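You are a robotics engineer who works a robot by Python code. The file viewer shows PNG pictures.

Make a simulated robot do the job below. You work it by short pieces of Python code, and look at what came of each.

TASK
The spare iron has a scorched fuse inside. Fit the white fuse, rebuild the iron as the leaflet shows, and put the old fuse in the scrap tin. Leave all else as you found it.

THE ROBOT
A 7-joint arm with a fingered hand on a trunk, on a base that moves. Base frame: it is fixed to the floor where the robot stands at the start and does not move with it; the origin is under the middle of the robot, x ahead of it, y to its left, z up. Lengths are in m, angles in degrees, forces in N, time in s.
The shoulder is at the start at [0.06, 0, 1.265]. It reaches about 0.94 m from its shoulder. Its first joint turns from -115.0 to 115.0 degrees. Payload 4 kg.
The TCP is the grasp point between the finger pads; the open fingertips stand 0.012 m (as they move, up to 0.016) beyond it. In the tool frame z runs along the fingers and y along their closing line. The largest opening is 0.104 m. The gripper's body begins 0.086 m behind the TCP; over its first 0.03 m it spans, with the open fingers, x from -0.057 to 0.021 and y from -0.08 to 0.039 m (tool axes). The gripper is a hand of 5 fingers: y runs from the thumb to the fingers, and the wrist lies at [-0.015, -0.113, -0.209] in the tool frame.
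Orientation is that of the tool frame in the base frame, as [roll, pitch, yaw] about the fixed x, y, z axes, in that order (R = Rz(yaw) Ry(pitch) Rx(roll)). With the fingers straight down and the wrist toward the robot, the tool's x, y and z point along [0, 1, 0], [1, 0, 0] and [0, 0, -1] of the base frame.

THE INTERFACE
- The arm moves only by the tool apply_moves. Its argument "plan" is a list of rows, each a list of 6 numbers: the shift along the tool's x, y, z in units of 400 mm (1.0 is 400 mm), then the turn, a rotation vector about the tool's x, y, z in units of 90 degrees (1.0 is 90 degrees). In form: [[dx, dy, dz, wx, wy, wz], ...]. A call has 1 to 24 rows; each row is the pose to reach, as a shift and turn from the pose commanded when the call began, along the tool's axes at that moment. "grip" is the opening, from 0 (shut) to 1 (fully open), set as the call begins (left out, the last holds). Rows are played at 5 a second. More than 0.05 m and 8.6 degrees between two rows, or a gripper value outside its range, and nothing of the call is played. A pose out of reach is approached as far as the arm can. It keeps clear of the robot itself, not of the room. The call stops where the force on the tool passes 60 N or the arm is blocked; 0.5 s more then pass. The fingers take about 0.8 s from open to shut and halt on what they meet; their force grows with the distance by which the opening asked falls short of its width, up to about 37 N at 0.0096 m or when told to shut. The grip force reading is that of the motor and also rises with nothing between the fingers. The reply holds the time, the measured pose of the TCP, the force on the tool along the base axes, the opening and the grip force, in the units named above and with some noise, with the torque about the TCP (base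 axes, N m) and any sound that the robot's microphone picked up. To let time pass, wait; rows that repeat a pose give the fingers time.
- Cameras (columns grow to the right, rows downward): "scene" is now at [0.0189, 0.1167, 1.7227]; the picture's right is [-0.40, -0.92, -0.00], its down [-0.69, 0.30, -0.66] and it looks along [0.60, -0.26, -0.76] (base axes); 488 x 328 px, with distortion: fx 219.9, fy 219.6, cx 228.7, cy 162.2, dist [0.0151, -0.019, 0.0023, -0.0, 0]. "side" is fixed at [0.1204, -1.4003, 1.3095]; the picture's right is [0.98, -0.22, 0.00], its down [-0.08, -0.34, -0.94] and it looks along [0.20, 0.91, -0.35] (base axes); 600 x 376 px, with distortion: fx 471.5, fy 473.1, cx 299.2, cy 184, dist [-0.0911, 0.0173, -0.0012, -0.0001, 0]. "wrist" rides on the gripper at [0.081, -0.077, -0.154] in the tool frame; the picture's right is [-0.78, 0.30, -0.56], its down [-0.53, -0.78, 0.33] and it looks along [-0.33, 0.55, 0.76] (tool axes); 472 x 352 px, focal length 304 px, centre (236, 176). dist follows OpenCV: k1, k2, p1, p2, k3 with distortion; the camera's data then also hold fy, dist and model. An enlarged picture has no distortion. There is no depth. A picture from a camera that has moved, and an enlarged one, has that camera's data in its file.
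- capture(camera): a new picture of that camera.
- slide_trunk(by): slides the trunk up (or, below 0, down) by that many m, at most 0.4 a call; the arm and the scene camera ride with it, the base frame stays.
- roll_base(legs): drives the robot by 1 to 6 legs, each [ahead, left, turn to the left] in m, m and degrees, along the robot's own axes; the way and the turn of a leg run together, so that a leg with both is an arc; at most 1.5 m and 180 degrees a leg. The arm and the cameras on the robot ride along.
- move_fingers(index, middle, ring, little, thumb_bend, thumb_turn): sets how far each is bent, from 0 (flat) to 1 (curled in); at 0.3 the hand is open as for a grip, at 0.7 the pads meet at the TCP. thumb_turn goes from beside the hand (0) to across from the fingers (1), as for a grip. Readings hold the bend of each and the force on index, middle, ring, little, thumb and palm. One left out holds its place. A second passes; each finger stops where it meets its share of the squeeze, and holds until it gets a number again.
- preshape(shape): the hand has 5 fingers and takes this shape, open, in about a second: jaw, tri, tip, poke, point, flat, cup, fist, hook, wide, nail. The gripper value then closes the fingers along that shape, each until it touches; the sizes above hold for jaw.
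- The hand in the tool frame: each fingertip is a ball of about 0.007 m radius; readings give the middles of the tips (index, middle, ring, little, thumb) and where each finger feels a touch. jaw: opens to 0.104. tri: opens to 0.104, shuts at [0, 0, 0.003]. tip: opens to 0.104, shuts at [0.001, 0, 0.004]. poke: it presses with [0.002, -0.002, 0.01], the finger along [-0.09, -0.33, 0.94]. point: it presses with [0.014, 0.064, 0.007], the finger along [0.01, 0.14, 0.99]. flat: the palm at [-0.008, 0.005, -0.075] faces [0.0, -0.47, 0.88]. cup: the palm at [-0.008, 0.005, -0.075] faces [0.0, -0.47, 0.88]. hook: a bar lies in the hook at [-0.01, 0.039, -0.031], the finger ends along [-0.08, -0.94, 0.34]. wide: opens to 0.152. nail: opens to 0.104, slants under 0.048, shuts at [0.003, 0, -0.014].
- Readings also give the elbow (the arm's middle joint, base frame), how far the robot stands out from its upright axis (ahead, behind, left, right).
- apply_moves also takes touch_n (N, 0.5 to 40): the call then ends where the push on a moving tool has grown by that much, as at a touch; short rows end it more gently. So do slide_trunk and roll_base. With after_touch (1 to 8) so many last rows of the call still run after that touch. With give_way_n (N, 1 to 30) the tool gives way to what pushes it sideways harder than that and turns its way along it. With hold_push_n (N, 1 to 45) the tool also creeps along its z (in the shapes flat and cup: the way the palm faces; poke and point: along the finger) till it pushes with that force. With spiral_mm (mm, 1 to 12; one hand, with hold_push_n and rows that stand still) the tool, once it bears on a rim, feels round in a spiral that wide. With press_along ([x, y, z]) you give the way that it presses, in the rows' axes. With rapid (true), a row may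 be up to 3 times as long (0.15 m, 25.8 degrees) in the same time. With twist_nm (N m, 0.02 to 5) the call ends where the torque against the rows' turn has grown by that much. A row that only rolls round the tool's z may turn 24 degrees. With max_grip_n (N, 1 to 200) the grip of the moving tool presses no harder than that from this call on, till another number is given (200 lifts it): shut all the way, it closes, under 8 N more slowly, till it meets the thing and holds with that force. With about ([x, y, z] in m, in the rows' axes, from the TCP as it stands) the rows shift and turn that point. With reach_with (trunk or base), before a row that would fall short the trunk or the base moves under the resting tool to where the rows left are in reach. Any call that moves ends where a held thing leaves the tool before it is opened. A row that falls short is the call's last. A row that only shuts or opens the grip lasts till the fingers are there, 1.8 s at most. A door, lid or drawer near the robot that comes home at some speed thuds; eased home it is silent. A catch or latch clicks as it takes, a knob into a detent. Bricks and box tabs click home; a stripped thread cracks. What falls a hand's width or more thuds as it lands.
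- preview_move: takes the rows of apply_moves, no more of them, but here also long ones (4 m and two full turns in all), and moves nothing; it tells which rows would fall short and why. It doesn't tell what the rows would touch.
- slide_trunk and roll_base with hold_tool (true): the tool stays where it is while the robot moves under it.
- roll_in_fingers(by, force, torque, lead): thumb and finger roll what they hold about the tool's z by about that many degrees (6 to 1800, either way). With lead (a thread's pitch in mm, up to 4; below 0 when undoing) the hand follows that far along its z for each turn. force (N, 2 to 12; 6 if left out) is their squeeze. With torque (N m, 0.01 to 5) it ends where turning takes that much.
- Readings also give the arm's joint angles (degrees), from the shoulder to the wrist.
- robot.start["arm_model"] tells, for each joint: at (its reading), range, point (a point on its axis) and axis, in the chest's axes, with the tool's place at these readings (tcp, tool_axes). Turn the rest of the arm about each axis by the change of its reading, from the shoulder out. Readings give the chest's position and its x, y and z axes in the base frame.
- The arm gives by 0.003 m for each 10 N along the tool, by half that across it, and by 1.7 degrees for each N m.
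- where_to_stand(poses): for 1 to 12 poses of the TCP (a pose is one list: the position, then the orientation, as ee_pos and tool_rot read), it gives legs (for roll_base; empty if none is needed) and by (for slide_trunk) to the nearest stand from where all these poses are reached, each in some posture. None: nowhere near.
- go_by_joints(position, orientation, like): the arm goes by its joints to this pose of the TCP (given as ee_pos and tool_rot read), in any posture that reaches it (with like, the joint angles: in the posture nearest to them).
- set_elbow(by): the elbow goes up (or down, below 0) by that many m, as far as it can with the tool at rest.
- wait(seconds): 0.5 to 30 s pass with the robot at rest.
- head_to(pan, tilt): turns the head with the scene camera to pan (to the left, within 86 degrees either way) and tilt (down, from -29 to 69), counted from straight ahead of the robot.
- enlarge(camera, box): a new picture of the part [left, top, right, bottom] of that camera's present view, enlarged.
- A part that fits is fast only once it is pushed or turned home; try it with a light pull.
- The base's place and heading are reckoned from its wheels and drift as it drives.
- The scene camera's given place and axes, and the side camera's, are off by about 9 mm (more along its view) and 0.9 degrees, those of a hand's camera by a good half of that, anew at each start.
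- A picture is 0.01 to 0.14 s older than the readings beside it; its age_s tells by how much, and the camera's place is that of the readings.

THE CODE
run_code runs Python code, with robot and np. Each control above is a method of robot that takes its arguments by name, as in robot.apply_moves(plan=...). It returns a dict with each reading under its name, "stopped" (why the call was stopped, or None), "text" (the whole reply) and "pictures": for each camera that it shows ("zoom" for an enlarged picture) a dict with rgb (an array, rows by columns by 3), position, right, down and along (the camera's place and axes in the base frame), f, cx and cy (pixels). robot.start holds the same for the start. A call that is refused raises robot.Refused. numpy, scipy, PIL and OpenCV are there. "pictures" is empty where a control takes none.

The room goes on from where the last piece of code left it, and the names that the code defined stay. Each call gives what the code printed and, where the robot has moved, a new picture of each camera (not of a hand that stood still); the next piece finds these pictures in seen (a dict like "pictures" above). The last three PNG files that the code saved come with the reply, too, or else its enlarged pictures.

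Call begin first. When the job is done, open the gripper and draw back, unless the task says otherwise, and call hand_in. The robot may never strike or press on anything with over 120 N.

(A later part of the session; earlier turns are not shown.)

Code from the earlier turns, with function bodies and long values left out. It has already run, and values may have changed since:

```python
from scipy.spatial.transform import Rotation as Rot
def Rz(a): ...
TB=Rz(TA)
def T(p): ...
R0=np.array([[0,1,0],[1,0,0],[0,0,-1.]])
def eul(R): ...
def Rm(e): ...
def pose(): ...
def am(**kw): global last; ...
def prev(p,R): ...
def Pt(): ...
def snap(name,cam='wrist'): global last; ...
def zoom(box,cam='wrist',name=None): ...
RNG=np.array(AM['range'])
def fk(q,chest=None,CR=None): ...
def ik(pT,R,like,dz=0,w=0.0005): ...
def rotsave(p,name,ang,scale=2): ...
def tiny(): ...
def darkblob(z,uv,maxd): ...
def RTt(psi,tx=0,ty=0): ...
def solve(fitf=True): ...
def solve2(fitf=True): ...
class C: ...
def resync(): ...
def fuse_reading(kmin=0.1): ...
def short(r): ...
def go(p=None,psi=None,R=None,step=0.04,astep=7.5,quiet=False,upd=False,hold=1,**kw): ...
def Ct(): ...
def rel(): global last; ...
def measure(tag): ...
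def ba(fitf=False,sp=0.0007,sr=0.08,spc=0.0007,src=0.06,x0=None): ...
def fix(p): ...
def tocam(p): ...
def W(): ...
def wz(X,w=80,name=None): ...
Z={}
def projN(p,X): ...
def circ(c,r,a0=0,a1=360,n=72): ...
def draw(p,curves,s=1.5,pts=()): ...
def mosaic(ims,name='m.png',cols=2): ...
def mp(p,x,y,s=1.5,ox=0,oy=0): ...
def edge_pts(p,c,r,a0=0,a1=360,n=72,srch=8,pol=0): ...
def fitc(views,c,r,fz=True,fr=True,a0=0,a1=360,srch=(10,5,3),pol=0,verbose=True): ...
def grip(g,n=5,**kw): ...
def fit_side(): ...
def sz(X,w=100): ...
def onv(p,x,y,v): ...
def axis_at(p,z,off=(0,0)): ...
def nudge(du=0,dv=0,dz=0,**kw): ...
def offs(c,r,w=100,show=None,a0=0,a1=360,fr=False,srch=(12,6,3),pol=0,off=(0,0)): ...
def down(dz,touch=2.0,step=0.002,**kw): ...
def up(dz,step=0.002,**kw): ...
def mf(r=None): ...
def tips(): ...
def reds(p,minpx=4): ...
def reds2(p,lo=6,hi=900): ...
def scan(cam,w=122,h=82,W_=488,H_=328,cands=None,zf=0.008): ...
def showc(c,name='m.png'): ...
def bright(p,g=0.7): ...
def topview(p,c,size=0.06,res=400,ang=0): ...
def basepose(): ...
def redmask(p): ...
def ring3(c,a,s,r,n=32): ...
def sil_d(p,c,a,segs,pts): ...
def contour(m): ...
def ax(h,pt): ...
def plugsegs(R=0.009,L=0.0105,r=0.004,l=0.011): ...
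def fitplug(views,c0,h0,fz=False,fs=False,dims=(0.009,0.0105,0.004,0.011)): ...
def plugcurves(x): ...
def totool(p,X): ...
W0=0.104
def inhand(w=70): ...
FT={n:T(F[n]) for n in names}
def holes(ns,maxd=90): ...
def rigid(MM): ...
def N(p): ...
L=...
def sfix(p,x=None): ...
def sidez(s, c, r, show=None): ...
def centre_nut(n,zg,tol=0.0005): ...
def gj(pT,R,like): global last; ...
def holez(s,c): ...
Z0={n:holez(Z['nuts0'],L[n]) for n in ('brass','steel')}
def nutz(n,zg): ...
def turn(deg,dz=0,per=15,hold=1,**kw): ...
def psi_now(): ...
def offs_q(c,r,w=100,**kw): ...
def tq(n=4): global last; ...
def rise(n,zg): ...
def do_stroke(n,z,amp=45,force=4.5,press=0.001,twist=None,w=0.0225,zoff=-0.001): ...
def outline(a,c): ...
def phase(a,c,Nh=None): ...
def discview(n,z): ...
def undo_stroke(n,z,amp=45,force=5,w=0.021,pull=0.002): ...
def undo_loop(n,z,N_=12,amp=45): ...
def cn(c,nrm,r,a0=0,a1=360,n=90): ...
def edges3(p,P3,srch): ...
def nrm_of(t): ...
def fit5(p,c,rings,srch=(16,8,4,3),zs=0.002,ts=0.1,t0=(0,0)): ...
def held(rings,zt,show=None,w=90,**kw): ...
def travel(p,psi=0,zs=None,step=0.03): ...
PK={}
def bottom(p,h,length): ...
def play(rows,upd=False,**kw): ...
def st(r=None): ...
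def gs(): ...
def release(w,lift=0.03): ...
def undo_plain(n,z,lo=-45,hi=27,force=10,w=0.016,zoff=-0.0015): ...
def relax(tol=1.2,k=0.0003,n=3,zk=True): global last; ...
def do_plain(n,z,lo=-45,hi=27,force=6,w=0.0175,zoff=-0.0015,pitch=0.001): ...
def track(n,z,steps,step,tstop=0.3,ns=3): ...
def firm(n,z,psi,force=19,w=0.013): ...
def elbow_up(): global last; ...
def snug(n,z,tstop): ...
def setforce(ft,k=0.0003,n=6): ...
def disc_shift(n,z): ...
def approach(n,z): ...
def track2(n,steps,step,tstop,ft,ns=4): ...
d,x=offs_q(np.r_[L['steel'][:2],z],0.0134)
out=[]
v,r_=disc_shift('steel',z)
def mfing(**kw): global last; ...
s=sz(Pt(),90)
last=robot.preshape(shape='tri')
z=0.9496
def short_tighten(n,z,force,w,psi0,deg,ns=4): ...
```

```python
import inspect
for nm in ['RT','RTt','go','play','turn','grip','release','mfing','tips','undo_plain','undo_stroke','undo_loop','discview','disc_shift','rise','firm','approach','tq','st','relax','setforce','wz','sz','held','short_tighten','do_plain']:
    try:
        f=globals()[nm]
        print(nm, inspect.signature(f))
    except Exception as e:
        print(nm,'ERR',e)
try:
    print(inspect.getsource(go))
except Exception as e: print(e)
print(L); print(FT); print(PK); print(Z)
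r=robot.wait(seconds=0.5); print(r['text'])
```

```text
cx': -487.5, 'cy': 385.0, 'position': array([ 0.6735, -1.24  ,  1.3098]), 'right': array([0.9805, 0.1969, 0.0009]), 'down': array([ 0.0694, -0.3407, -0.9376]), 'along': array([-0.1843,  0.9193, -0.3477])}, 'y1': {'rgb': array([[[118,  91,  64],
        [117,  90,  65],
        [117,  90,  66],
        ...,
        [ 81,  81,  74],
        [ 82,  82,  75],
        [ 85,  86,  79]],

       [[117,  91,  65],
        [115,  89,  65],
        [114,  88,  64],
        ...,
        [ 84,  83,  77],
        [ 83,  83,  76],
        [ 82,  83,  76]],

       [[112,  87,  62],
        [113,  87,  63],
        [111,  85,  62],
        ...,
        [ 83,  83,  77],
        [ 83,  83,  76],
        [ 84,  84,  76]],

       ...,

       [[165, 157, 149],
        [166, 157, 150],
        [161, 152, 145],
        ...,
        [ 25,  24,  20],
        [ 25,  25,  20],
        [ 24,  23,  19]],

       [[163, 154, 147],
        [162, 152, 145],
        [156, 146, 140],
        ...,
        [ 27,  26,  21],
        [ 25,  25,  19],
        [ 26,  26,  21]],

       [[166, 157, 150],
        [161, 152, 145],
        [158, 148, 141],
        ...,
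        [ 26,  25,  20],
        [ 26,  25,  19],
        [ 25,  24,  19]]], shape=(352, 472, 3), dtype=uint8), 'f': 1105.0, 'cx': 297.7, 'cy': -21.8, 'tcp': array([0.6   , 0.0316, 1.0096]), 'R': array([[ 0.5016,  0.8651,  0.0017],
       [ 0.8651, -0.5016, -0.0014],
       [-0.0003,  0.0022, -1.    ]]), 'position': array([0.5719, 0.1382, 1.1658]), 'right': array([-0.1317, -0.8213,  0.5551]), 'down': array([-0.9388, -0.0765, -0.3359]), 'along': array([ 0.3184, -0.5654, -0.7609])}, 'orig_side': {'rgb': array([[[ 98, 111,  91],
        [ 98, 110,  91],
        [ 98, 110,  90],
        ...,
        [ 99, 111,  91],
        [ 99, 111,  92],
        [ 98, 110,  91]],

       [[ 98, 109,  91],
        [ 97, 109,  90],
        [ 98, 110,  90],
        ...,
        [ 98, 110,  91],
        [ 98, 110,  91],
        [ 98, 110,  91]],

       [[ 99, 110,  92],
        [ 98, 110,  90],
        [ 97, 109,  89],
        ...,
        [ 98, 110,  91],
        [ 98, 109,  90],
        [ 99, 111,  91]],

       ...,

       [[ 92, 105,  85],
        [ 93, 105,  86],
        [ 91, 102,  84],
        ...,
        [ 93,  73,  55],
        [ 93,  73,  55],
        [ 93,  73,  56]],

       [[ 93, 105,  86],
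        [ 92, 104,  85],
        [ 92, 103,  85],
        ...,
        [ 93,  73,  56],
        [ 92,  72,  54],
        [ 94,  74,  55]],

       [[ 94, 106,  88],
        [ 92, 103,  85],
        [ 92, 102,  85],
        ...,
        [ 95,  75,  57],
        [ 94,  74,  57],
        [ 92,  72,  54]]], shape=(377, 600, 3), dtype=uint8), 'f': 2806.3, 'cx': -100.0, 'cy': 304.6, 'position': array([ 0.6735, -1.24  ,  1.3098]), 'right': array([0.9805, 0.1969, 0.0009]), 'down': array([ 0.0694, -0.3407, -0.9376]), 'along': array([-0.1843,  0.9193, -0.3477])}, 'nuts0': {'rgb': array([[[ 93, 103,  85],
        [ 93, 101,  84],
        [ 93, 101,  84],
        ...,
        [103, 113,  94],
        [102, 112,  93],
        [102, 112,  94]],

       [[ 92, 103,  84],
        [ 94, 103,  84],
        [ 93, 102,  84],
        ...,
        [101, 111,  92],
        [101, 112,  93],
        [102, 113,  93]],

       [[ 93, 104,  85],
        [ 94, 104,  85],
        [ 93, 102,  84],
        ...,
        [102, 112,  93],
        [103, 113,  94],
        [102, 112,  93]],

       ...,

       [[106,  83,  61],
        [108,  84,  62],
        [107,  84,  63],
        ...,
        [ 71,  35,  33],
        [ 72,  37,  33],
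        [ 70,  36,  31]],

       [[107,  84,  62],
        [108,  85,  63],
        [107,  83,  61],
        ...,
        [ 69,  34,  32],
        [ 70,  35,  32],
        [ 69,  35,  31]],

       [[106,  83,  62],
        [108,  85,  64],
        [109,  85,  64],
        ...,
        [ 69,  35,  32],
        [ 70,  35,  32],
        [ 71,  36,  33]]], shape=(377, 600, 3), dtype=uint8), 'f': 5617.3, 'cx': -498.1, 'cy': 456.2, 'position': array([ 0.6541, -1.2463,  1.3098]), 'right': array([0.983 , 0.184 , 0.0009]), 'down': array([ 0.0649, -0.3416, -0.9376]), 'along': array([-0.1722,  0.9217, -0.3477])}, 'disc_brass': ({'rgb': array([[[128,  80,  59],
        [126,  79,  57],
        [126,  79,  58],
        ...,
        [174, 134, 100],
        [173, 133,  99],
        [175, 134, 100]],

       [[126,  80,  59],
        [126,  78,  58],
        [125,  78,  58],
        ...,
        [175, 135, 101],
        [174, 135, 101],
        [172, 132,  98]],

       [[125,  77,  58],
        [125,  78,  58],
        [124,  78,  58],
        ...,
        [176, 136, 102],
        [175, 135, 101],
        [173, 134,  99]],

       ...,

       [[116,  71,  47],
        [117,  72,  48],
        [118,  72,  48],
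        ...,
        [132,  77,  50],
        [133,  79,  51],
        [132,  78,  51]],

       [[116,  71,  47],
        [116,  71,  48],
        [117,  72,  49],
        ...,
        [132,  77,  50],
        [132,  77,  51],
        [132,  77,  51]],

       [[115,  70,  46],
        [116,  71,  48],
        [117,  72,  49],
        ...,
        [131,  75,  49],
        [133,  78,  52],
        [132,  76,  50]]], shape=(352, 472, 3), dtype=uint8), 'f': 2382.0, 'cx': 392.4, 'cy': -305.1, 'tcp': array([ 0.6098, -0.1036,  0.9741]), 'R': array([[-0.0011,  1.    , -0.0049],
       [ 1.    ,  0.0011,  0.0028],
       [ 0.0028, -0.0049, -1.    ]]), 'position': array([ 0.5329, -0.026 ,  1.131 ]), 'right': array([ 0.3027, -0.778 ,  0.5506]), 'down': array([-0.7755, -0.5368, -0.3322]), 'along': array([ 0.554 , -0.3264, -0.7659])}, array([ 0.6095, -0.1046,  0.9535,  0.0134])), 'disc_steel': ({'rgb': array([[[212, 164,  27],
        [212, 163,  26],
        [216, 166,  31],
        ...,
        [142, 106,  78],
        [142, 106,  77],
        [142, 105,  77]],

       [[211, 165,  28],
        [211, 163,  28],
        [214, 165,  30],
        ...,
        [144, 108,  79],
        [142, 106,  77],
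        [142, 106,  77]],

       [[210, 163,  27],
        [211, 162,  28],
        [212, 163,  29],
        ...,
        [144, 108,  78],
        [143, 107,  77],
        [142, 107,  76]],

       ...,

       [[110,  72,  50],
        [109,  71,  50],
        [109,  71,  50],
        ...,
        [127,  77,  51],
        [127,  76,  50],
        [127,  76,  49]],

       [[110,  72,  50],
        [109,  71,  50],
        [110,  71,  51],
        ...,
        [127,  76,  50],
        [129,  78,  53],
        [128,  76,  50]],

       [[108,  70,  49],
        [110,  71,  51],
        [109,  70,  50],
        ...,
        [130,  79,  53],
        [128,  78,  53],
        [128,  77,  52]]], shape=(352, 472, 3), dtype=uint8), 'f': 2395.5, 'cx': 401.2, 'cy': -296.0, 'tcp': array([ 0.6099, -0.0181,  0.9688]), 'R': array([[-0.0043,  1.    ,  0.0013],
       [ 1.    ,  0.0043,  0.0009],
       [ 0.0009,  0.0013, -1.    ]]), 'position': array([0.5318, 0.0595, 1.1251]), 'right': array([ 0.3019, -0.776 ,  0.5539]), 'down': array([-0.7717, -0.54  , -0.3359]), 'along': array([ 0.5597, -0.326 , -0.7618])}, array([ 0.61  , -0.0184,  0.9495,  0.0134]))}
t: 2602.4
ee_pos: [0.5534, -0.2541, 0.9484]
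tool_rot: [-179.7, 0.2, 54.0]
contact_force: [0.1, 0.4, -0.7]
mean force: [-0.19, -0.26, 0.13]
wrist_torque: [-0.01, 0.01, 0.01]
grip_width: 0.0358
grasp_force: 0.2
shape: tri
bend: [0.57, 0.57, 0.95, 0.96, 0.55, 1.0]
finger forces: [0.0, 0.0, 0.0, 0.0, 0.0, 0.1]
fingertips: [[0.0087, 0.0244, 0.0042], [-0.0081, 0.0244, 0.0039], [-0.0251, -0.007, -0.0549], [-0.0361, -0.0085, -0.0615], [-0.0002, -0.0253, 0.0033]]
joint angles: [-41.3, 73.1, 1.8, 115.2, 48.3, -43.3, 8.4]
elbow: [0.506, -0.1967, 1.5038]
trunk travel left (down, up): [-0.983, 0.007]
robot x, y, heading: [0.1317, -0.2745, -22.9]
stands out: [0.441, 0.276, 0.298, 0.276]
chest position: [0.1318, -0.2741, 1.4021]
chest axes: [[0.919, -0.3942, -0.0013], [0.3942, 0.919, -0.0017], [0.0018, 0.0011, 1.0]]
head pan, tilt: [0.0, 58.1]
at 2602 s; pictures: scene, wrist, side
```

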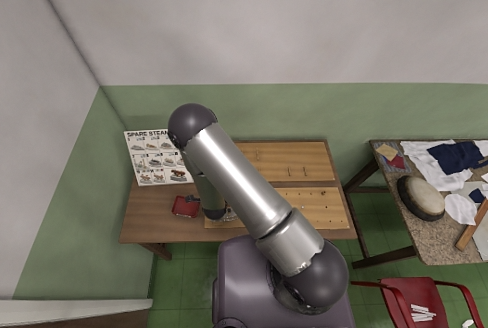

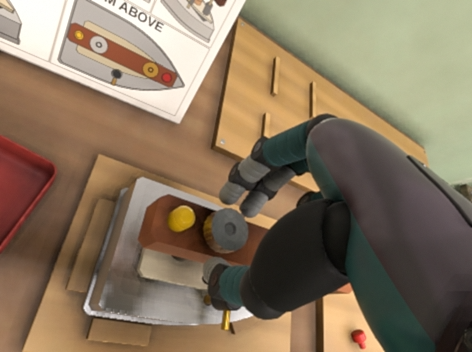

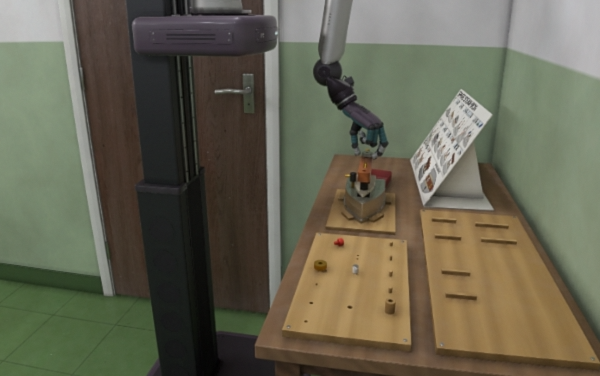

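```python
up(0.05,step=0.005)
elbow_up()
last=robot.preshape(shape='jaw');resync()
play([[0]*6],max_grip_n=25)
mfing(index=0.52,middle=0.48,ring=0.3,little=0.3,thumb_bend=0.52,thumb_turn=0.98)
mfing(index=0.52,middle=0.48,ring=0.3,little=0.3,thumb_bend=0.52,thumb_turn=0.98)
def RY(yaw,roll): return TB@Rz(np.radians(yaw))@Rot.from_rotvec([roll,0,0],degrees=True).as_matrix()@R0
G=np.array([0.0065,0,0.004])
def tcp_for(pt,R,g=None): return np.array(pt)-TB.T@R@(G if g is None else g)
N_=np.r_[L['steel'][:2],0.9445]
for y in (-22,0,23):
    R=RY(y,50);q,e,el=ik(tcp_for(N_,R),R,last['joint angles']);print(y,q.round(0),round(e,4),el.round(2))
print(prev(tcp_for(N_+[0,0,0.05],RY(-22,50)),RY(-22,50)))
```

```text
elbow [-41.9, 63.9, 1.4, 121.0, 51.5, -40.7, 5.0] [0.52 0.   1.56] 
{'index': 0.52, 'middle': 0.48, 'ring': 0.3, 'little': 0.3, 'thumb_bend': 0.52, 'thumb_turn': 0.98} bend [0.36, 0.48, 0.3, 0.3, 0.49, 0.98] I [ 7.2 47.8  6.3] M [-11.   36.6   4.1] R [-27.4  60.2  -0.5] L [-43.1  56.9 -19.9] T [  3.6 -31.9   2.9] ff [0.0, 0.0, 0.0, 0.0, 0.0, 0.1] 
{'index': 0.52, 'middle': 0.48, 'ring': 0.3, 'little': 0.3, 'thumb_bend': 0.52, 'thumb_turn': 0.98} bend [0.36, 0.48, 0.3, 0.3, 0.49, 0.98] I [ 6.3 48.2  5.6] M [-11.   36.6   4.1] R [-27.4  60.2  -0.5] L [-43.1  56.9 -19.9] T [  3.6 -31.9   2.9] ff [0.0, 0.0, 0.0, 0.1, 0.0, 0.0] 
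-22 [-20.  97.   1. 115.  -3. -91.  60.] 0.0 [ 0.62 -0.08  1.36]
0 [-14.  93.  -8. 111. -31. -84.  57.] 0.0 [ 0.63 -0.12  1.38]
23 [-20.  93. -20. 101. -51. -84.  65.] 0.0 [ 0.62 -0.08  1.38]
every row is in reach
fingertips at the last pose, as now bent (base frame): [[0.589, -0.286, 0.993], [0.572, -0.287, 0.981], [0.579, -0.313, 0.971], [0.56, -0.329, 0.971], [0.529, -0.233, 0.992]]
at 2609 s; pictures: scene, wrist, side
```

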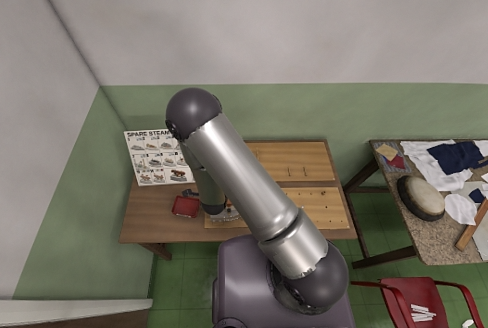

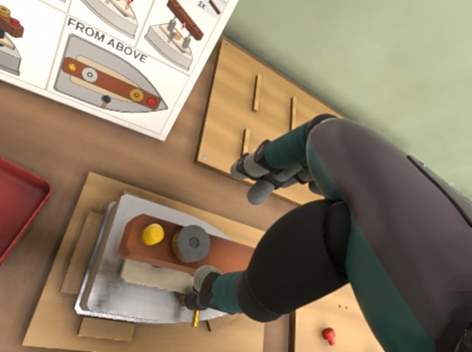

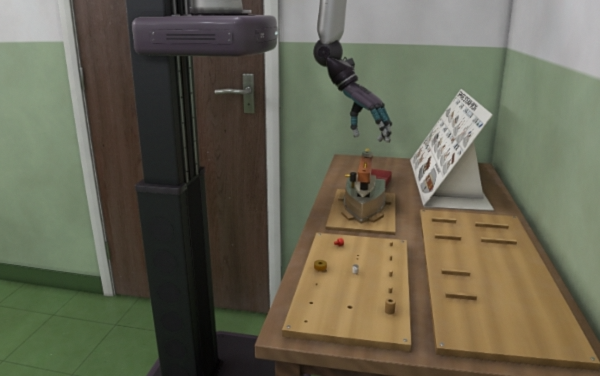

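```python
mfing(index=0.52)
mfing(index=0.6)
mfing(thumb_bend=0.55)
print(last['text'])
```

```text
{'index': 0.52} bend [0.35, 0.48, 0.3, 0.3, 0.49, 0.98] I [ 7.  50.4  6.2] M [-11.   36.6   4.1] R [-27.4  60.2  -0.5] L [-43.1  56.9 -19.9] T [  3.6 -31.9   2.9] ff [0.1, 0.0, 0.0, 0.0, 0.0, 0.0] 
{'index': 0.6} bend [0.43, 0.48, 0.3, 0.3, 0.49, 0.98] I [ 6.6 37.4  6.8] M [-11.   36.6   4.1] R [-27.4  60.2  -0.5] L [-43.1  56.9 -19.9] T [  3.6 -31.9   2.9] ff [0.1, 0.0, 0.0, 0.0, 0.0, 0.0] 
{'thumb_bend': 0.55} bend [0.43, 0.48, 0.3, 0.3, 0.5, 0.99] I [ 6.6 37.4  6.8] M [-11.   36.6   4.1] R [-27.4  60.2  -0.5] L [-43.1  56.9 -19.9] T [  3.1 -27.9   3.1] ff [0.1, 0.1, 0.0, 0.0, 0.0, 0.0] 
t: 2611.8
ee_pos: [0.5548, -0.2549, 0.9981]
tool_rot: [-179.7, 0.2, 54.0]
contact_force: [-0.4, 0.2, -0.1]
mean force: [0.15, -0.16, -0.04]
wrist_torque: [0.01, 0.02, -0.02]
grip_width: 0.0503
grasp_force: 0.1
shape: fingers
bend: [0.43, 0.48, 0.3, 0.3, 0.5, 0.99]
finger forces: [0.1, 0.1, 0.0, 0.0, 0.0, 0.0]
fingertips: [[0.0066, 0.0374, 0.0068], [-0.011, 0.0366, 0.0041], [-0.0274, 0.0602, -0.0005], [-0.0431, 0.0569, -0.0199], [0.0031, -0.0279, 0.0031]]
joint angles: [-41.9, 63.9, 1.4, 121.0, 51.5, -40.7, 5.0]
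elbow: [0.4828, -0.2006, 1.5582]
trunk travel left (down, up): [-0.983, 0.007]
robot x, y, heading: [0.1317, -0.2745, -22.9]
stands out: [0.448, 0.276, 0.29, 0.276]
chest position: [0.1317, -0.2741, 1.4021]
chest axes: [[0.919, -0.3943, -0.0012], [0.3943, 0.919, -0.0017], [0.0018, 0.0011, 1.0]]
head pan, tilt: [0.0, 58.1]
at 2612 s; pictures: scene, wrist, side
```

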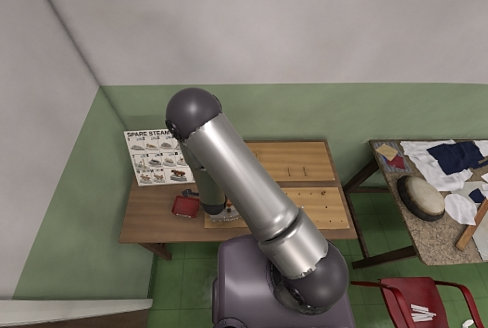

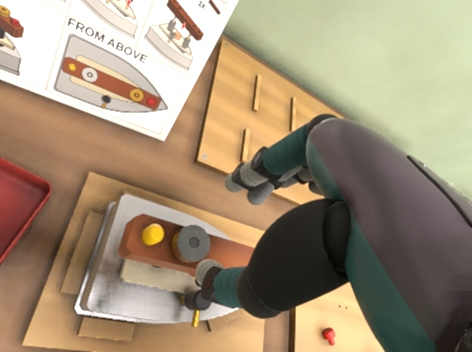

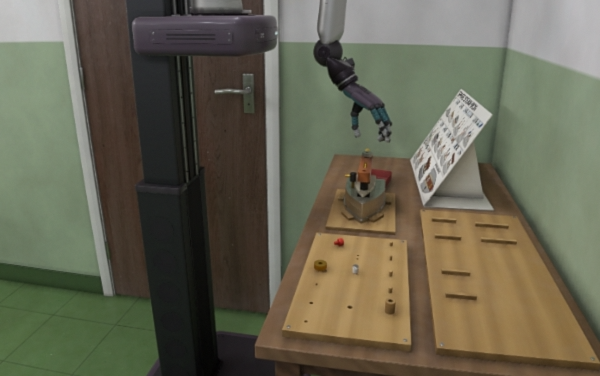

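```python
mfing(index=0.3,middle=0.3,thumb_bend=0.3)
mfing(index=0.3,middle=0.3,thumb_bend=0.3)
mfing(index=0.5,middle=0.5,ring=0.5,little=0.3,thumb_bend=0.5)
mfing(index=0.55,middle=0.55,ring=0.5,little=0.3,thumb_bend=0.55)
z=zoom([320,60,420,160],'side')
```

```text
{'index': 0.3, 'middle': 0.3, 'thumb_bend': 0.3} bend [0.32, 0.3, 0.3, 0.3, 0.34, 0.97] I [ 6.4 55.2  4.2] M [-11.4  58.3   3.8] R [-27.4  60.2  -0.5] L [-43.1  56.9 -19.9] T [  3.9 -60.3   2.5] ff [0.0, 0.0, 0.0, 0.0, 0.1, 0.0] 
{'index': 0.3, 'middle': 0.3, 'thumb_bend': 0.3} bend [0.31, 0.3, 0.3, 0.3, 0.34, 0.97] I [ 6.1 55.9  2.8] M [-11.4  58.3   3.8] R [-27.4  60.2  -0.5] L [-43.1  56.9 -19.9] T [  3.5 -60.3   1.4] ff [0.1, 0.0, 0.0, 0.0, 0.0, 0.1] 
{'index': 0.5, 'middle': 0.5, 'ring': 0.5, 'little': 0.3, 'thumb_bend': 0.5} bend [0.38, 0.49, 0.5, 0.3, 0.46, 0.98] I [ 7.2 46.8  6.2] M [-11.7  33.8   3.9] R [-27.6  32.6  -0.3] L [-43.1  56.9 -19.9] T [  2.5 -35.4   4.3] ff [0.0, 0.1, 0.1, 0.0, 0.1, 0.1] 
{'index': 0.55, 'middle': 0.55, 'ring': 0.5, 'little': 0.3, 'thumb_bend': 0.55} bend [0.54, 0.55, 0.5, 0.3, 0.51, 0.99] I [ 6.  27.6  3. ] M [-11.4  27.5   3.5] R [-27.6  32.6  -0.3] L [-43.1  56.9 -19.9] T [  2.7 -28.    4.3] ff [0.0, 0.1, 0.0, 0.0, 0.0, 0.0]
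at 2616 s; pictures: scene, wrist, side, 3938_zoom.png
```

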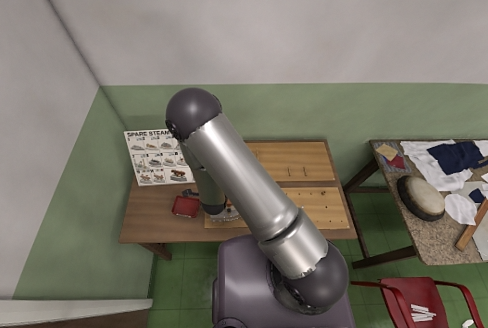

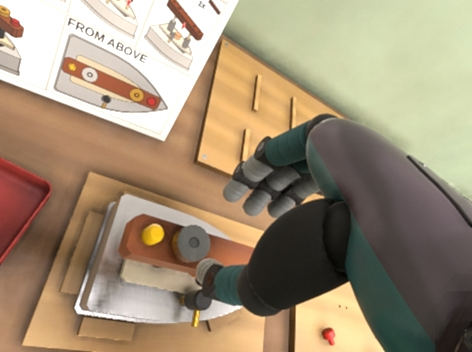

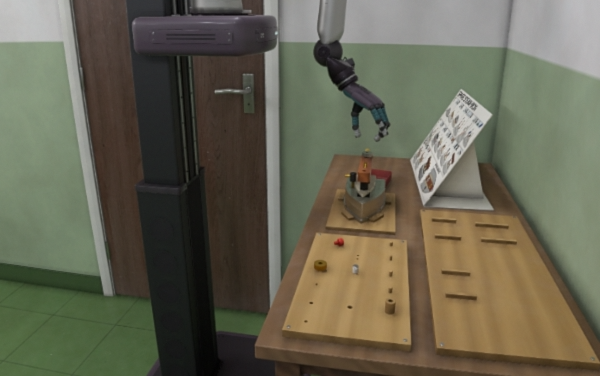

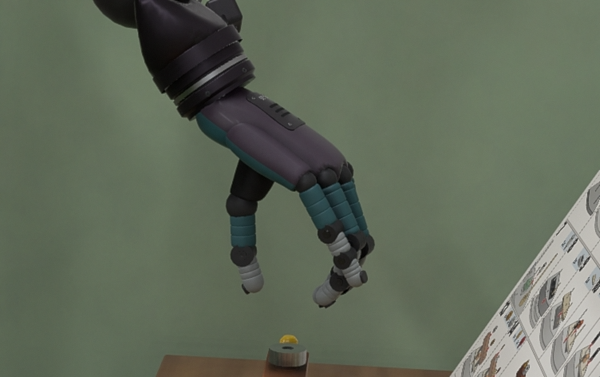

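```python
def ftp():
    ft=(np.array(last['fingertips'])*1000).round(1);print('bend',last['bend'],'I',ft[0],'M',ft[1],'T',ft[4],'ff',last['finger forces'],'F',mf())
for k in range(2):
    last=robot.wait(seconds=1.5);ftp()
mfing(thumb_turn=0.96)
last=robot.wait(seconds=1.5);ftp()
mfing(ring=0.3)
mfing(index=0.6,thumb_bend=0.6)
last=robot.wait(seconds=1.5);ftp()
mfing(index=0.53,middle=0.5,thumb_bend=0.53)
last=robot.wait(seconds=1.5);ftp()
```

```text
bend [0.55, 0.55, 0.5, 0.3, 0.52, 0.99] I [ 6.  25.7  3.7] M [-11.4  27.5   3.5] T [  2.7 -28.    4.3] ff [0.0, 0.0, 0.0, 0.0, 0.0, 0.0] F [0.09 0.17 0.23]
bend [0.55, 0.55, 0.5, 0.3, 0.52, 0.99] I [ 6.  25.7  3.7] M [-11.4  27.5   3.5] T [  2.7 -28.    4.3] ff [0.0, 0.0, 0.1, 0.0, 0.0, 0.0] F [ 0.07  0.04 -0.13]
{'thumb_turn': 0.96} bend [0.55, 0.55, 0.5, 0.3, 0.52, 0.97] I [ 6.  25.7  3.7] M [-11.4  27.5   3.5] R [-27.6  32.6  -0.3] L [-43.1  56.9 -19.9] T [  5.4 -28.2   4.2] ff [0.0, 0.0, 0.0, 0.0, 0.0, 0.0] 
bend [0.55, 0.55, 0.5, 0.3, 0.52, 0.97] I [ 6.  25.7  3.7] M [-11.4  27.5   3.5] T [  5.4 -28.2   4.2] ff [0.0, 0.1, 0.1, 0.1, 0.1, 0.0] F [ 0.02  0.18 -0.19]
{'ring': 0.3} bend [0.55, 0.55, 0.31, 0.3, 0.49, 0.97] I [ 6.  25.7  3.7] M [-11.4  27.5   3.5] R [-27.1  58.7   0.2] L [-43.1  56.9 -19.9] T [  6.1 -29.1   4.3] ff [0.0, 0.1, 0.1, 0.0, 0.0, 0.0] 
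{'index': 0.6, 'thumb_bend': 0.6} bend [0.6, 0.55, 0.3, 0.3, 0.52, 0.98] I [ 5.7 20.5  3.7] M [-11.4  27.5   3.5] R [-27.6  59.8  -0.1] L [-43.1  56.9 -19.9] T [  4.8 -22.1   3.6] ff [0.0, 0.0, 0.0, 0.1, 0.1, 0.0] 
bend [0.6, 0.55, 0.3, 0.3, 0.52, 0.98] I [ 5.7 20.5  3.7] M [-11.4  27.5   3.5] T [  4.8 -22.1   3.6] ff [0.0, 0.0, 0.0, 0.0, 0.0, 0.1] F [ 0.06 -0.04 -0.02]
{'index': 0.53, 'middle': 0.5, 'thumb_bend': 0.53} bend [0.53, 0.5, 0.3, 0.3, 0.48, 0.97] I [ 5.2 28.9  4.2] M [-10.2  33.    5.1] R [-27.6  59.8  -0.1] L [-43.1  56.9 -19.9] T [  6.2 -31.5   3.9] ff [0.0, 0.1, 0.0, 0.1, 0.0, 0.0] 
bend [0.53, 0.5, 0.3, 0.3, 0.48, 0.97] I [ 5.2 28.9  4.2] M [-10.2  33.    5.1] T [  6.2 -31.5   3.9] ff [0.0, 0.0, 0.0, 0.0, 0.0, 0.0] F [-0.21 -0.05 -0.13]
at 2628 s; pictures: scene, wrist, side
```

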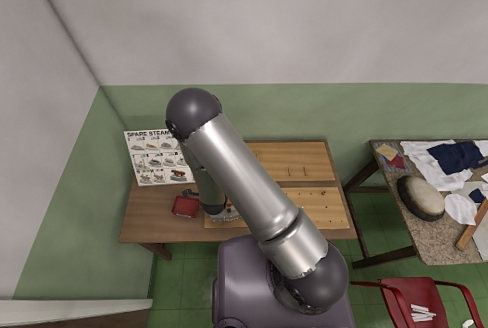

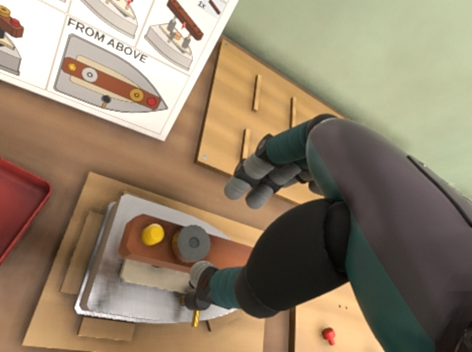

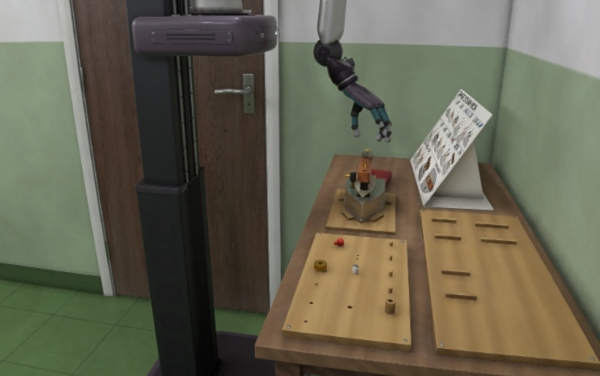

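```python
G=np.array([0.0055,-0.0007,0.0038])
print(RNG.T)
R=RY(-20,50)
go(tcp_for(N_+[0,0,0.055],R),R=R,astep=5,upd=True)
print(last['joint angles'],T(last['elbow']))
go(tcp_for(N_+[0,0,0.025],R),R=R,step=0.008,upd=True)
cN=np.r_[L['steel'][:2],0.9495]
a=wz(cN,110);x=fitc([a],cN,0.0134,fz=False,fr=False,srch=(14,6,3),verbose=True)
print('G world',a['tcp']+a['R']@G)
s=sz(cN+[0,0,0.01],100)
mosaic([draw(a,[circ(x[:3],x[3])],1.0),s['rgb']])
```

```text
[[-112.  -18. -147.    2. -164. -115. -172.]
 [ 112.  155.  147.  152.  164.  115.  172.]]
t 2630.5  | P [ 0.6074 -0.0241  0.997 ] rv [ 49.7  -8.9 -18.7] F [-0.2  1.3  0.2] w 0.045 ff [0.0, 0.1, 0.0, 0.0, 0.0, 0.0] []
[-14.1, 88.0, 3.8, 124.4, -7.9, -90.8, 54.0] [ 0.6271 -0.1186  1.4139]
t 2631.8  | P [ 0.6083 -0.0219  0.9698] rv [ 49.7  -8.8 -18.6] F [0. 0. 1.] w 0.045 ff [0.0, 0.1, 0.0, 0.1, 0.1, 0.0] []
fit [ 0.6111 -0.016   0.9495  0.0134] med res mm 0.095 70
G world [ 0.6105 -0.0157  0.9707]
at 2632 s; pictures: scene, wrist, side, m.png
```

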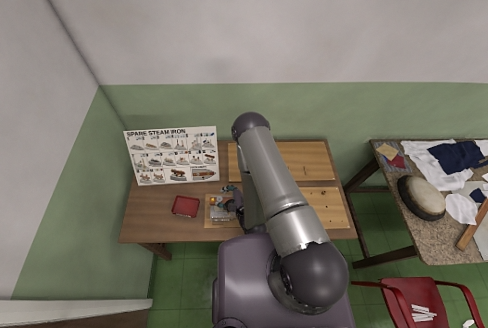

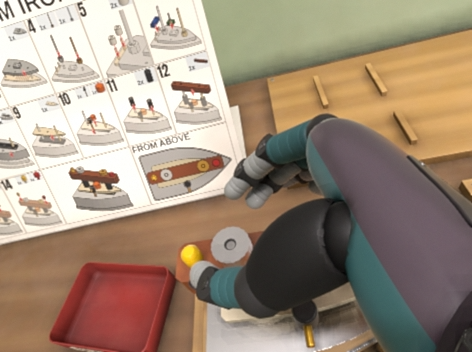

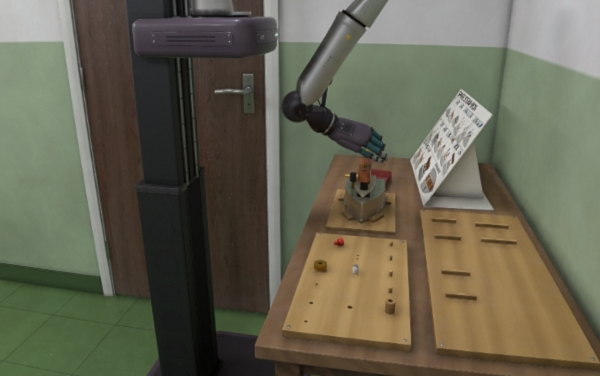

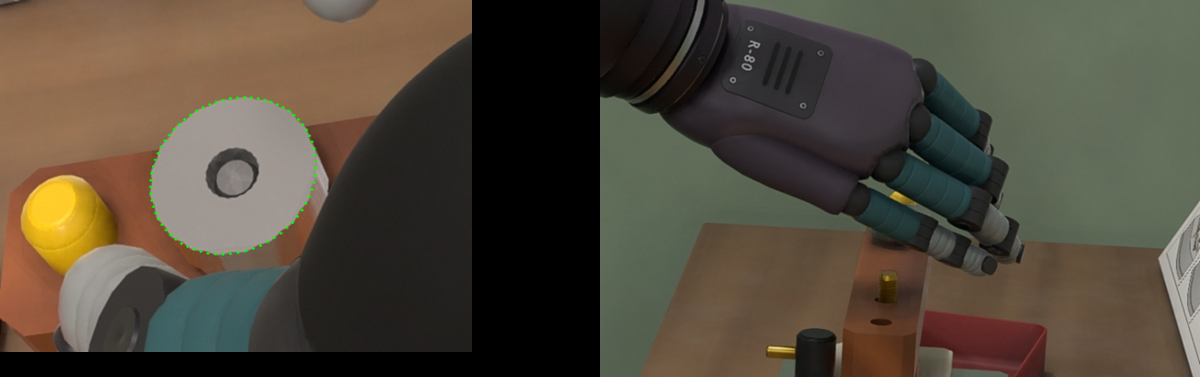

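```python
R=RY(0,50)
go(tcp_for(N_+[0,0,0.022],R),R=R,astep=5,upd=True)
def nutoff(z=0.9495):
    c=np.r_[L['steel'][:2],z];a=wz(c,110);x=fitc([a],c,0.0134,fz=False,fr=False,srch=(14,6,3),verbose=False)
    g=a['tcp']+a['R']@G;print('nut',x[:3],'G',g,'off',((x[:3]-g)*1000).round(1));return x[:3]-g,a,x
d,a,x=nutoff()
down(0.012,touch=3)
d,a,x=nutoff()
s=sz(cN+[0,0,0.0],100)
mosaic([draw(a,[circ(x[:3],x[3])],1.0),s['rgb']])
```

```text
t 2633.1  | P [ 0.6099 -0.0229  0.9646] rv [50.1 -0.  -0.1] F [-0.2  0.1  0.8] w 0.045 ff [0.0, 0.0, 0.0, 0.0, 0.0, 0.0] []
nut [ 0.6098 -0.0166  0.9495] G [ 0.6097 -0.0167  0.9664] off [  0.1   0.1 -16.9]
t 2634.9  | P [ 0.6108 -0.0222  0.9526] rv [50.   0.1  0. ] F [-0.1  0.2 -0.8] w 0.045 ff [0.0, 0.0, 0.0, 0.0, 0.0, 0.0] []
nut [ 0.6098 -0.016   0.9495] G [ 0.6098 -0.0161  0.9543] off [-0.1  0.1 -4.8]
at 2635 s; pictures: scene, wrist, side, m.png
```

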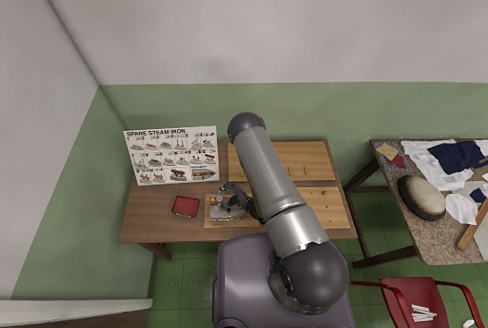

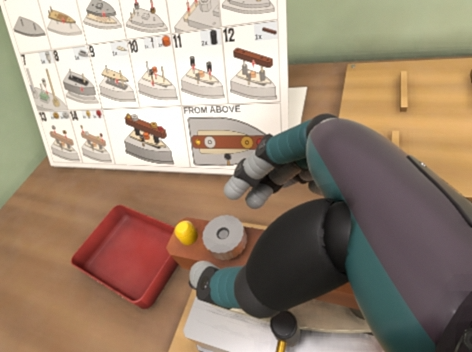

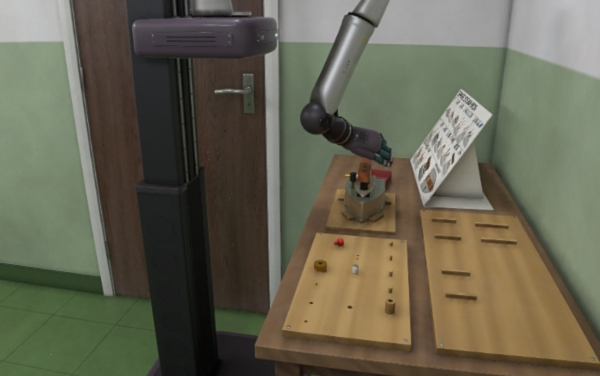

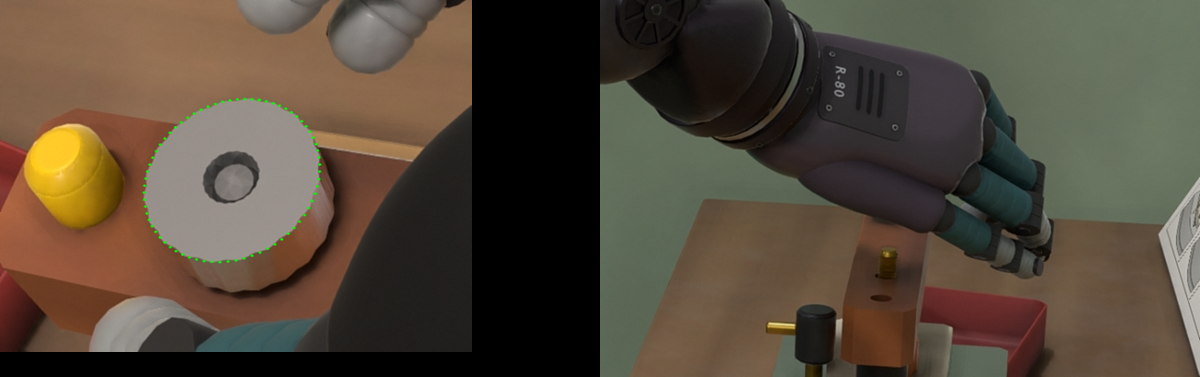

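```python
down(0.0098,touch=3)
d,a,x=nutoff()
if not last['stopped']:
    mfing(index=0.585,middle=0.56,thumb_bend=0.585)
    last=robot.wait(seconds=1);ftp()
    mfing(index=0.64,thumb_bend=0.64)
    last=robot.wait(seconds=1);ftp()
d,a,x=nutoff()
s=sz(cN+[0,0,0.0],100)
mosaic([draw(a,[circ(x[:3],x[3])],1.0),s['rgb']])
```

```text
t 2636.5  | P [ 0.6113 -0.0233  0.943 ] rv [50.   0.1  0. ] F [-0.1 -0.3  0.5] w 0.045 ff [0.0, 0.0, 0.0, 0.1, 0.1, 0.1] []
nut [ 0.6099 -0.0167  0.9495] G [ 0.6106 -0.0169  0.9447] off [-0.7  0.2  4.8]
{'index': 0.585, 'middle': 0.56, 'thumb_bend': 0.585} bend [0.58, 0.56, 0.3, 0.3, 0.49, 0.97] I [ 5.7 21.8  3.6] M [-11.2  25.    3.4] R [-27.6  59.8  -0.1] L [-43.1  56.9 -19.9] T [  6.  -24.8   4.6] ff [0.1, 0.0, 0.0, 0.0, 0.0, 0.0] 
bend [0.58, 0.56, 0.3, 0.3, 0.49, 0.97] I [ 5.7 21.8  3.6] M [-11.2  25.    3.4] T [  6.  -24.8   4.6] ff [0.0, 0.1, 0.0, 0.0, 0.0, 0.0] F [ 0.11 -0.06  0.11]
{'index': 0.64, 'thumb_bend': 0.64} bend [0.62, 0.56, 0.3, 0.3, 0.63, 0.99] I [ 5.7 16.3  4.2] M [-11.2  25.    3.4] R [-27.6  59.8  -0.1] L [-43.1  56.9 -19.9] T [  5.8 -18.7   4.6] ff [6.4, 0.0, 0.1, 0.0, 7.4, 0.0] 
bend [0.62, 0.56, 0.3, 0.3, 0.63, 0.99] I [ 5.7 16.3  4.2] M [-11.2  25.    3.4] T [  5.8 -18.7   4.6] ff [6.8, 0.0, 0.0, 0.1, 8.0, 0.0] F [-1.3   0.69  0.92]
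nut [ 0.61   -0.0168  0.9495] G [ 0.6103 -0.0168  0.9448] off [-0.3  0.   4.7]
at 2641 s; pictures: scene, wrist, side, m.png
```

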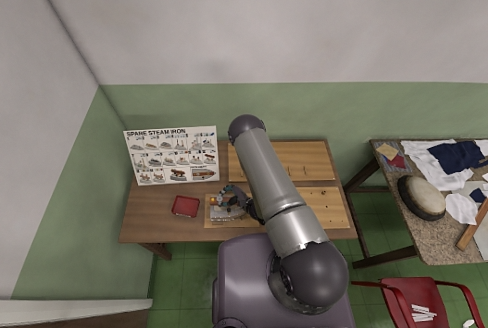

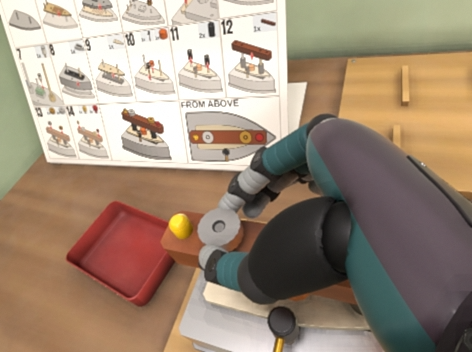

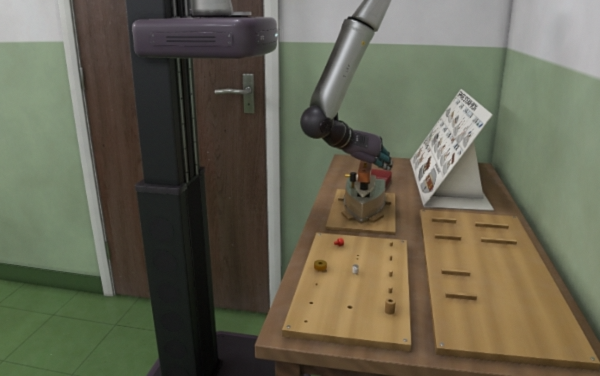

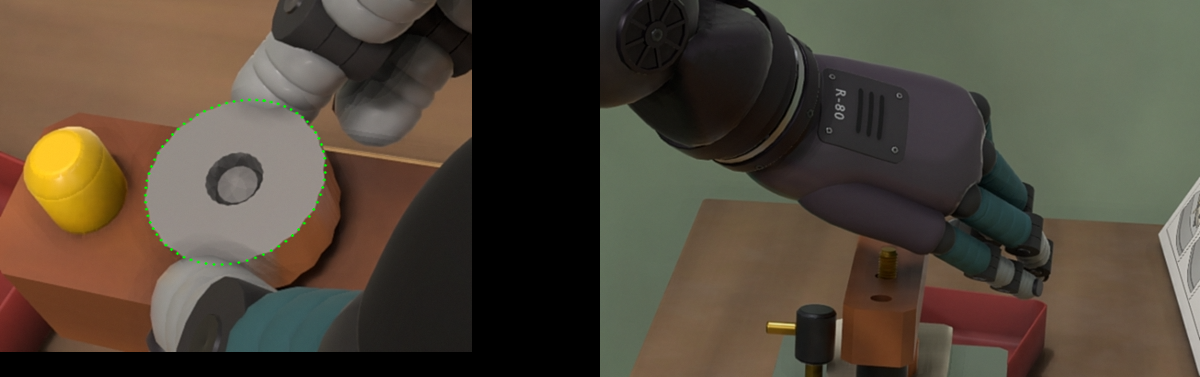

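```python
Z['brk0']=a
mfing(index=0.66,middle=0.62,thumb_bend=0.68);ftp()
relax();ftp()
mfing(index=0.67,middle=0.65,thumb_bend=0.71);ftp()
relax();ftp();print(tq())
d,a,x=nutoff()
s=sz(cN+[0,0,0.0],100)
mosaic([draw(a,[circ(x[:3],x[3])],1.0),s['rgb']])
```

```text
{'index': 0.66, 'middle': 0.62, 'thumb_bend': 0.68} bend [0.61, 0.61, 0.3, 0.3, 0.67, 0.98] I [ 7.4 15.9  5.2] M [-10.8  18.4   4.5] R [-27.6  59.8  -0.1] L [-43.1  56.9 -19.9] T [  6.3 -19.    4.1] ff [5.6, 0.1, 0.0, 0.0, 9.3, 0.0] 
bend [0.61, 0.61, 0.3, 0.3, 0.67, 0.98] I [ 7.4 15.9  5.2] M [-10.8  18.4   4.5] T [  6.3 -19.    4.1] ff [5.6, 0.1, 0.0, 0.0, 9.3, 0.0] F [-1.67 -1.39  1.84]
bend [0.6, 0.6, 0.3, 0.3, 0.67, 0.98] I [ 6.9 16.9  6.1] M [-10.8  18.4   4.5] T [  6.3 -19.    4.1] ff [6.4, 0.1, 0.1, 0.0, 8.2, 0.0] F [ 0.29 -1.14  1.23]
{'index': 0.67, 'middle': 0.65, 'thumb_bend': 0.71} bend [0.61, 0.63, 0.3, 0.3, 0.68, 0.98] I [ 6.1 17.6  4.8] M [-11.7  16.    4.8] R [-27.6  59.8  -0.1] L [-43.1  56.9 -19.9] T [  5.  -18.6   5.2] ff [5.6, 0.0, 0.1, 0.1, 11.0, 0.0] 
bend [0.61, 0.63, 0.3, 0.3, 0.68, 0.98] I [ 6.1 17.6  4.8] M [-11.7  16.    4.8] T [  5.  -18.6   5.2] ff [5.6, 0.0, 0.1, 0.1, 11.0, 0.0] F [-1.63 -0.8   4.05]
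bend [0.65, 0.63, 0.3, 0.3, 0.73, 0.99] I [ 3.7 15.   3.3] M [-10.1  17.1   3.9] T [  4.2 -17.1   5.5] ff [3.5, 0.0, 0.0, 0.1, 9.0, 0.1] F [-0.57 -3.4   6.81]
[-0.089 -0.231  0.018]
nut [ 0.6101 -0.0158  0.9495] G [ 0.6103 -0.0221  0.9528] off [-0.1  6.3 -3.3]
at 2652 s; pictures: scene, wrist, side, m.png
```

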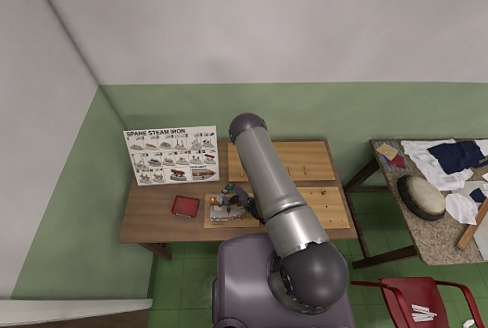

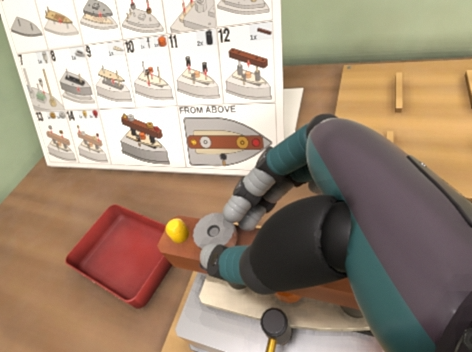

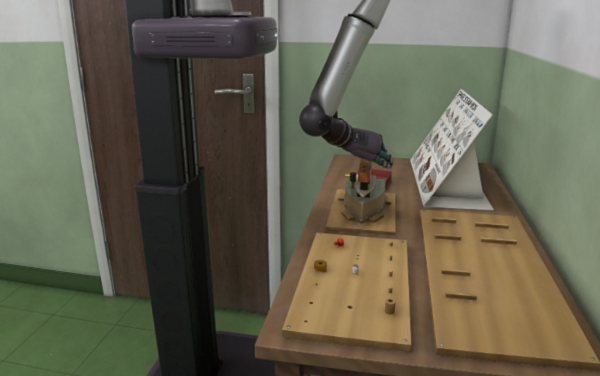

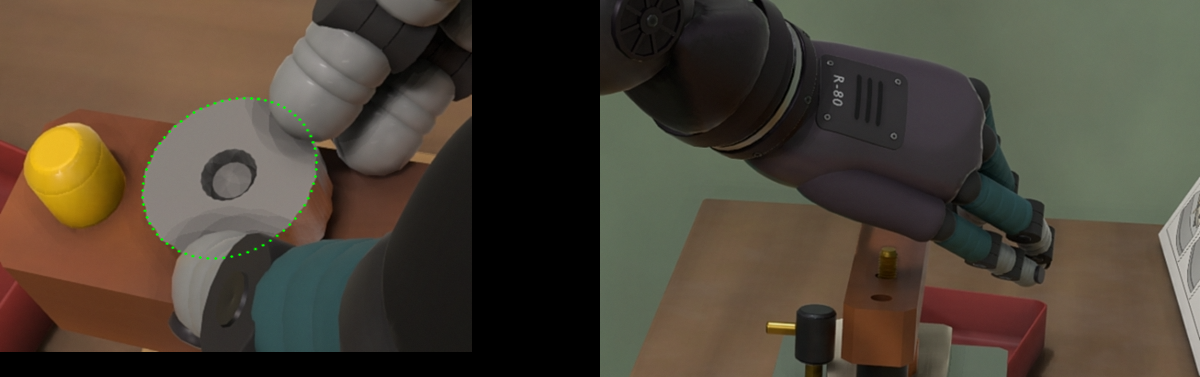

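```python
mfing(index=0.5,middle=0.48,thumb_bend=0.5);ftp()
R=RY(0,50)
go(tcp_for(N_+[0,0,0.015],R),R=R,step=0.003,upd=True)
d,a,x=nutoff()
a=wz(np.r_[L['steel'][:2],0.94],170)
c=np.r_[x[:2],0.936]
cur=[np.array([[c[0]+s*0.015,c[1]+t,0.936] for t in np.linspace(-0.04,0.04,20)]) for s in (-1,1)]+[np.array([[c[0]-0.015,c[1]+t,0.911] for t in np.linspace(-0.04,0.04,20)])]
s=sz(np.array([0.61,-0.11,0.925]),60)
cur2=[np.array([[0.61+s_*0.015,t,0.936] for t in np.linspace(-0.14,0.02,30)]) for s_ in (-1,1)]
mosaic([draw(a,cur,1.5),draw(s,cur2,1.3)])
```

```text
{'index': 0.5, 'middle': 0.48, 'thumb_bend': 0.5} bend [0.5, 0.48, 0.3, 0.3, 0.47, 0.97] I [ 5.4 33.1  3.6] M [-11.1  36.    4.1] R [-27.6  59.8  -0.1] L [-43.1  56.9 -19.9] T [  5.4 -34.4   3.3] ff [0.1, 0.0, 0.0, 0.0, 0.0, 0.1] 
bend [0.5, 0.48, 0.3, 0.3, 0.47, 0.97] I [ 5.4 33.1  3.6] M [-11.1  36.    4.1] T [  5.4 -34.4   3.3] ff [0.1, 0.0, 0.0, 0.0, 0.0, 0.1] F [-0.05 -0.37  2.09]
t 2654.7  | P [ 0.6109 -0.0236  0.9575] rv [50.   0.1 -0. ] F [-0.  -0.4 -0.1] w 0.0529 ff [0.1, 0.1, 0.0, 0.0, 0.0, 0.1] []
nut [ 0.6104 -0.016   0.9495] G [ 0.6107 -0.0168  0.9594] off [-0.3  0.8 -9.9]
at 2655 s; pictures: scene, wrist, side, m.png
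```

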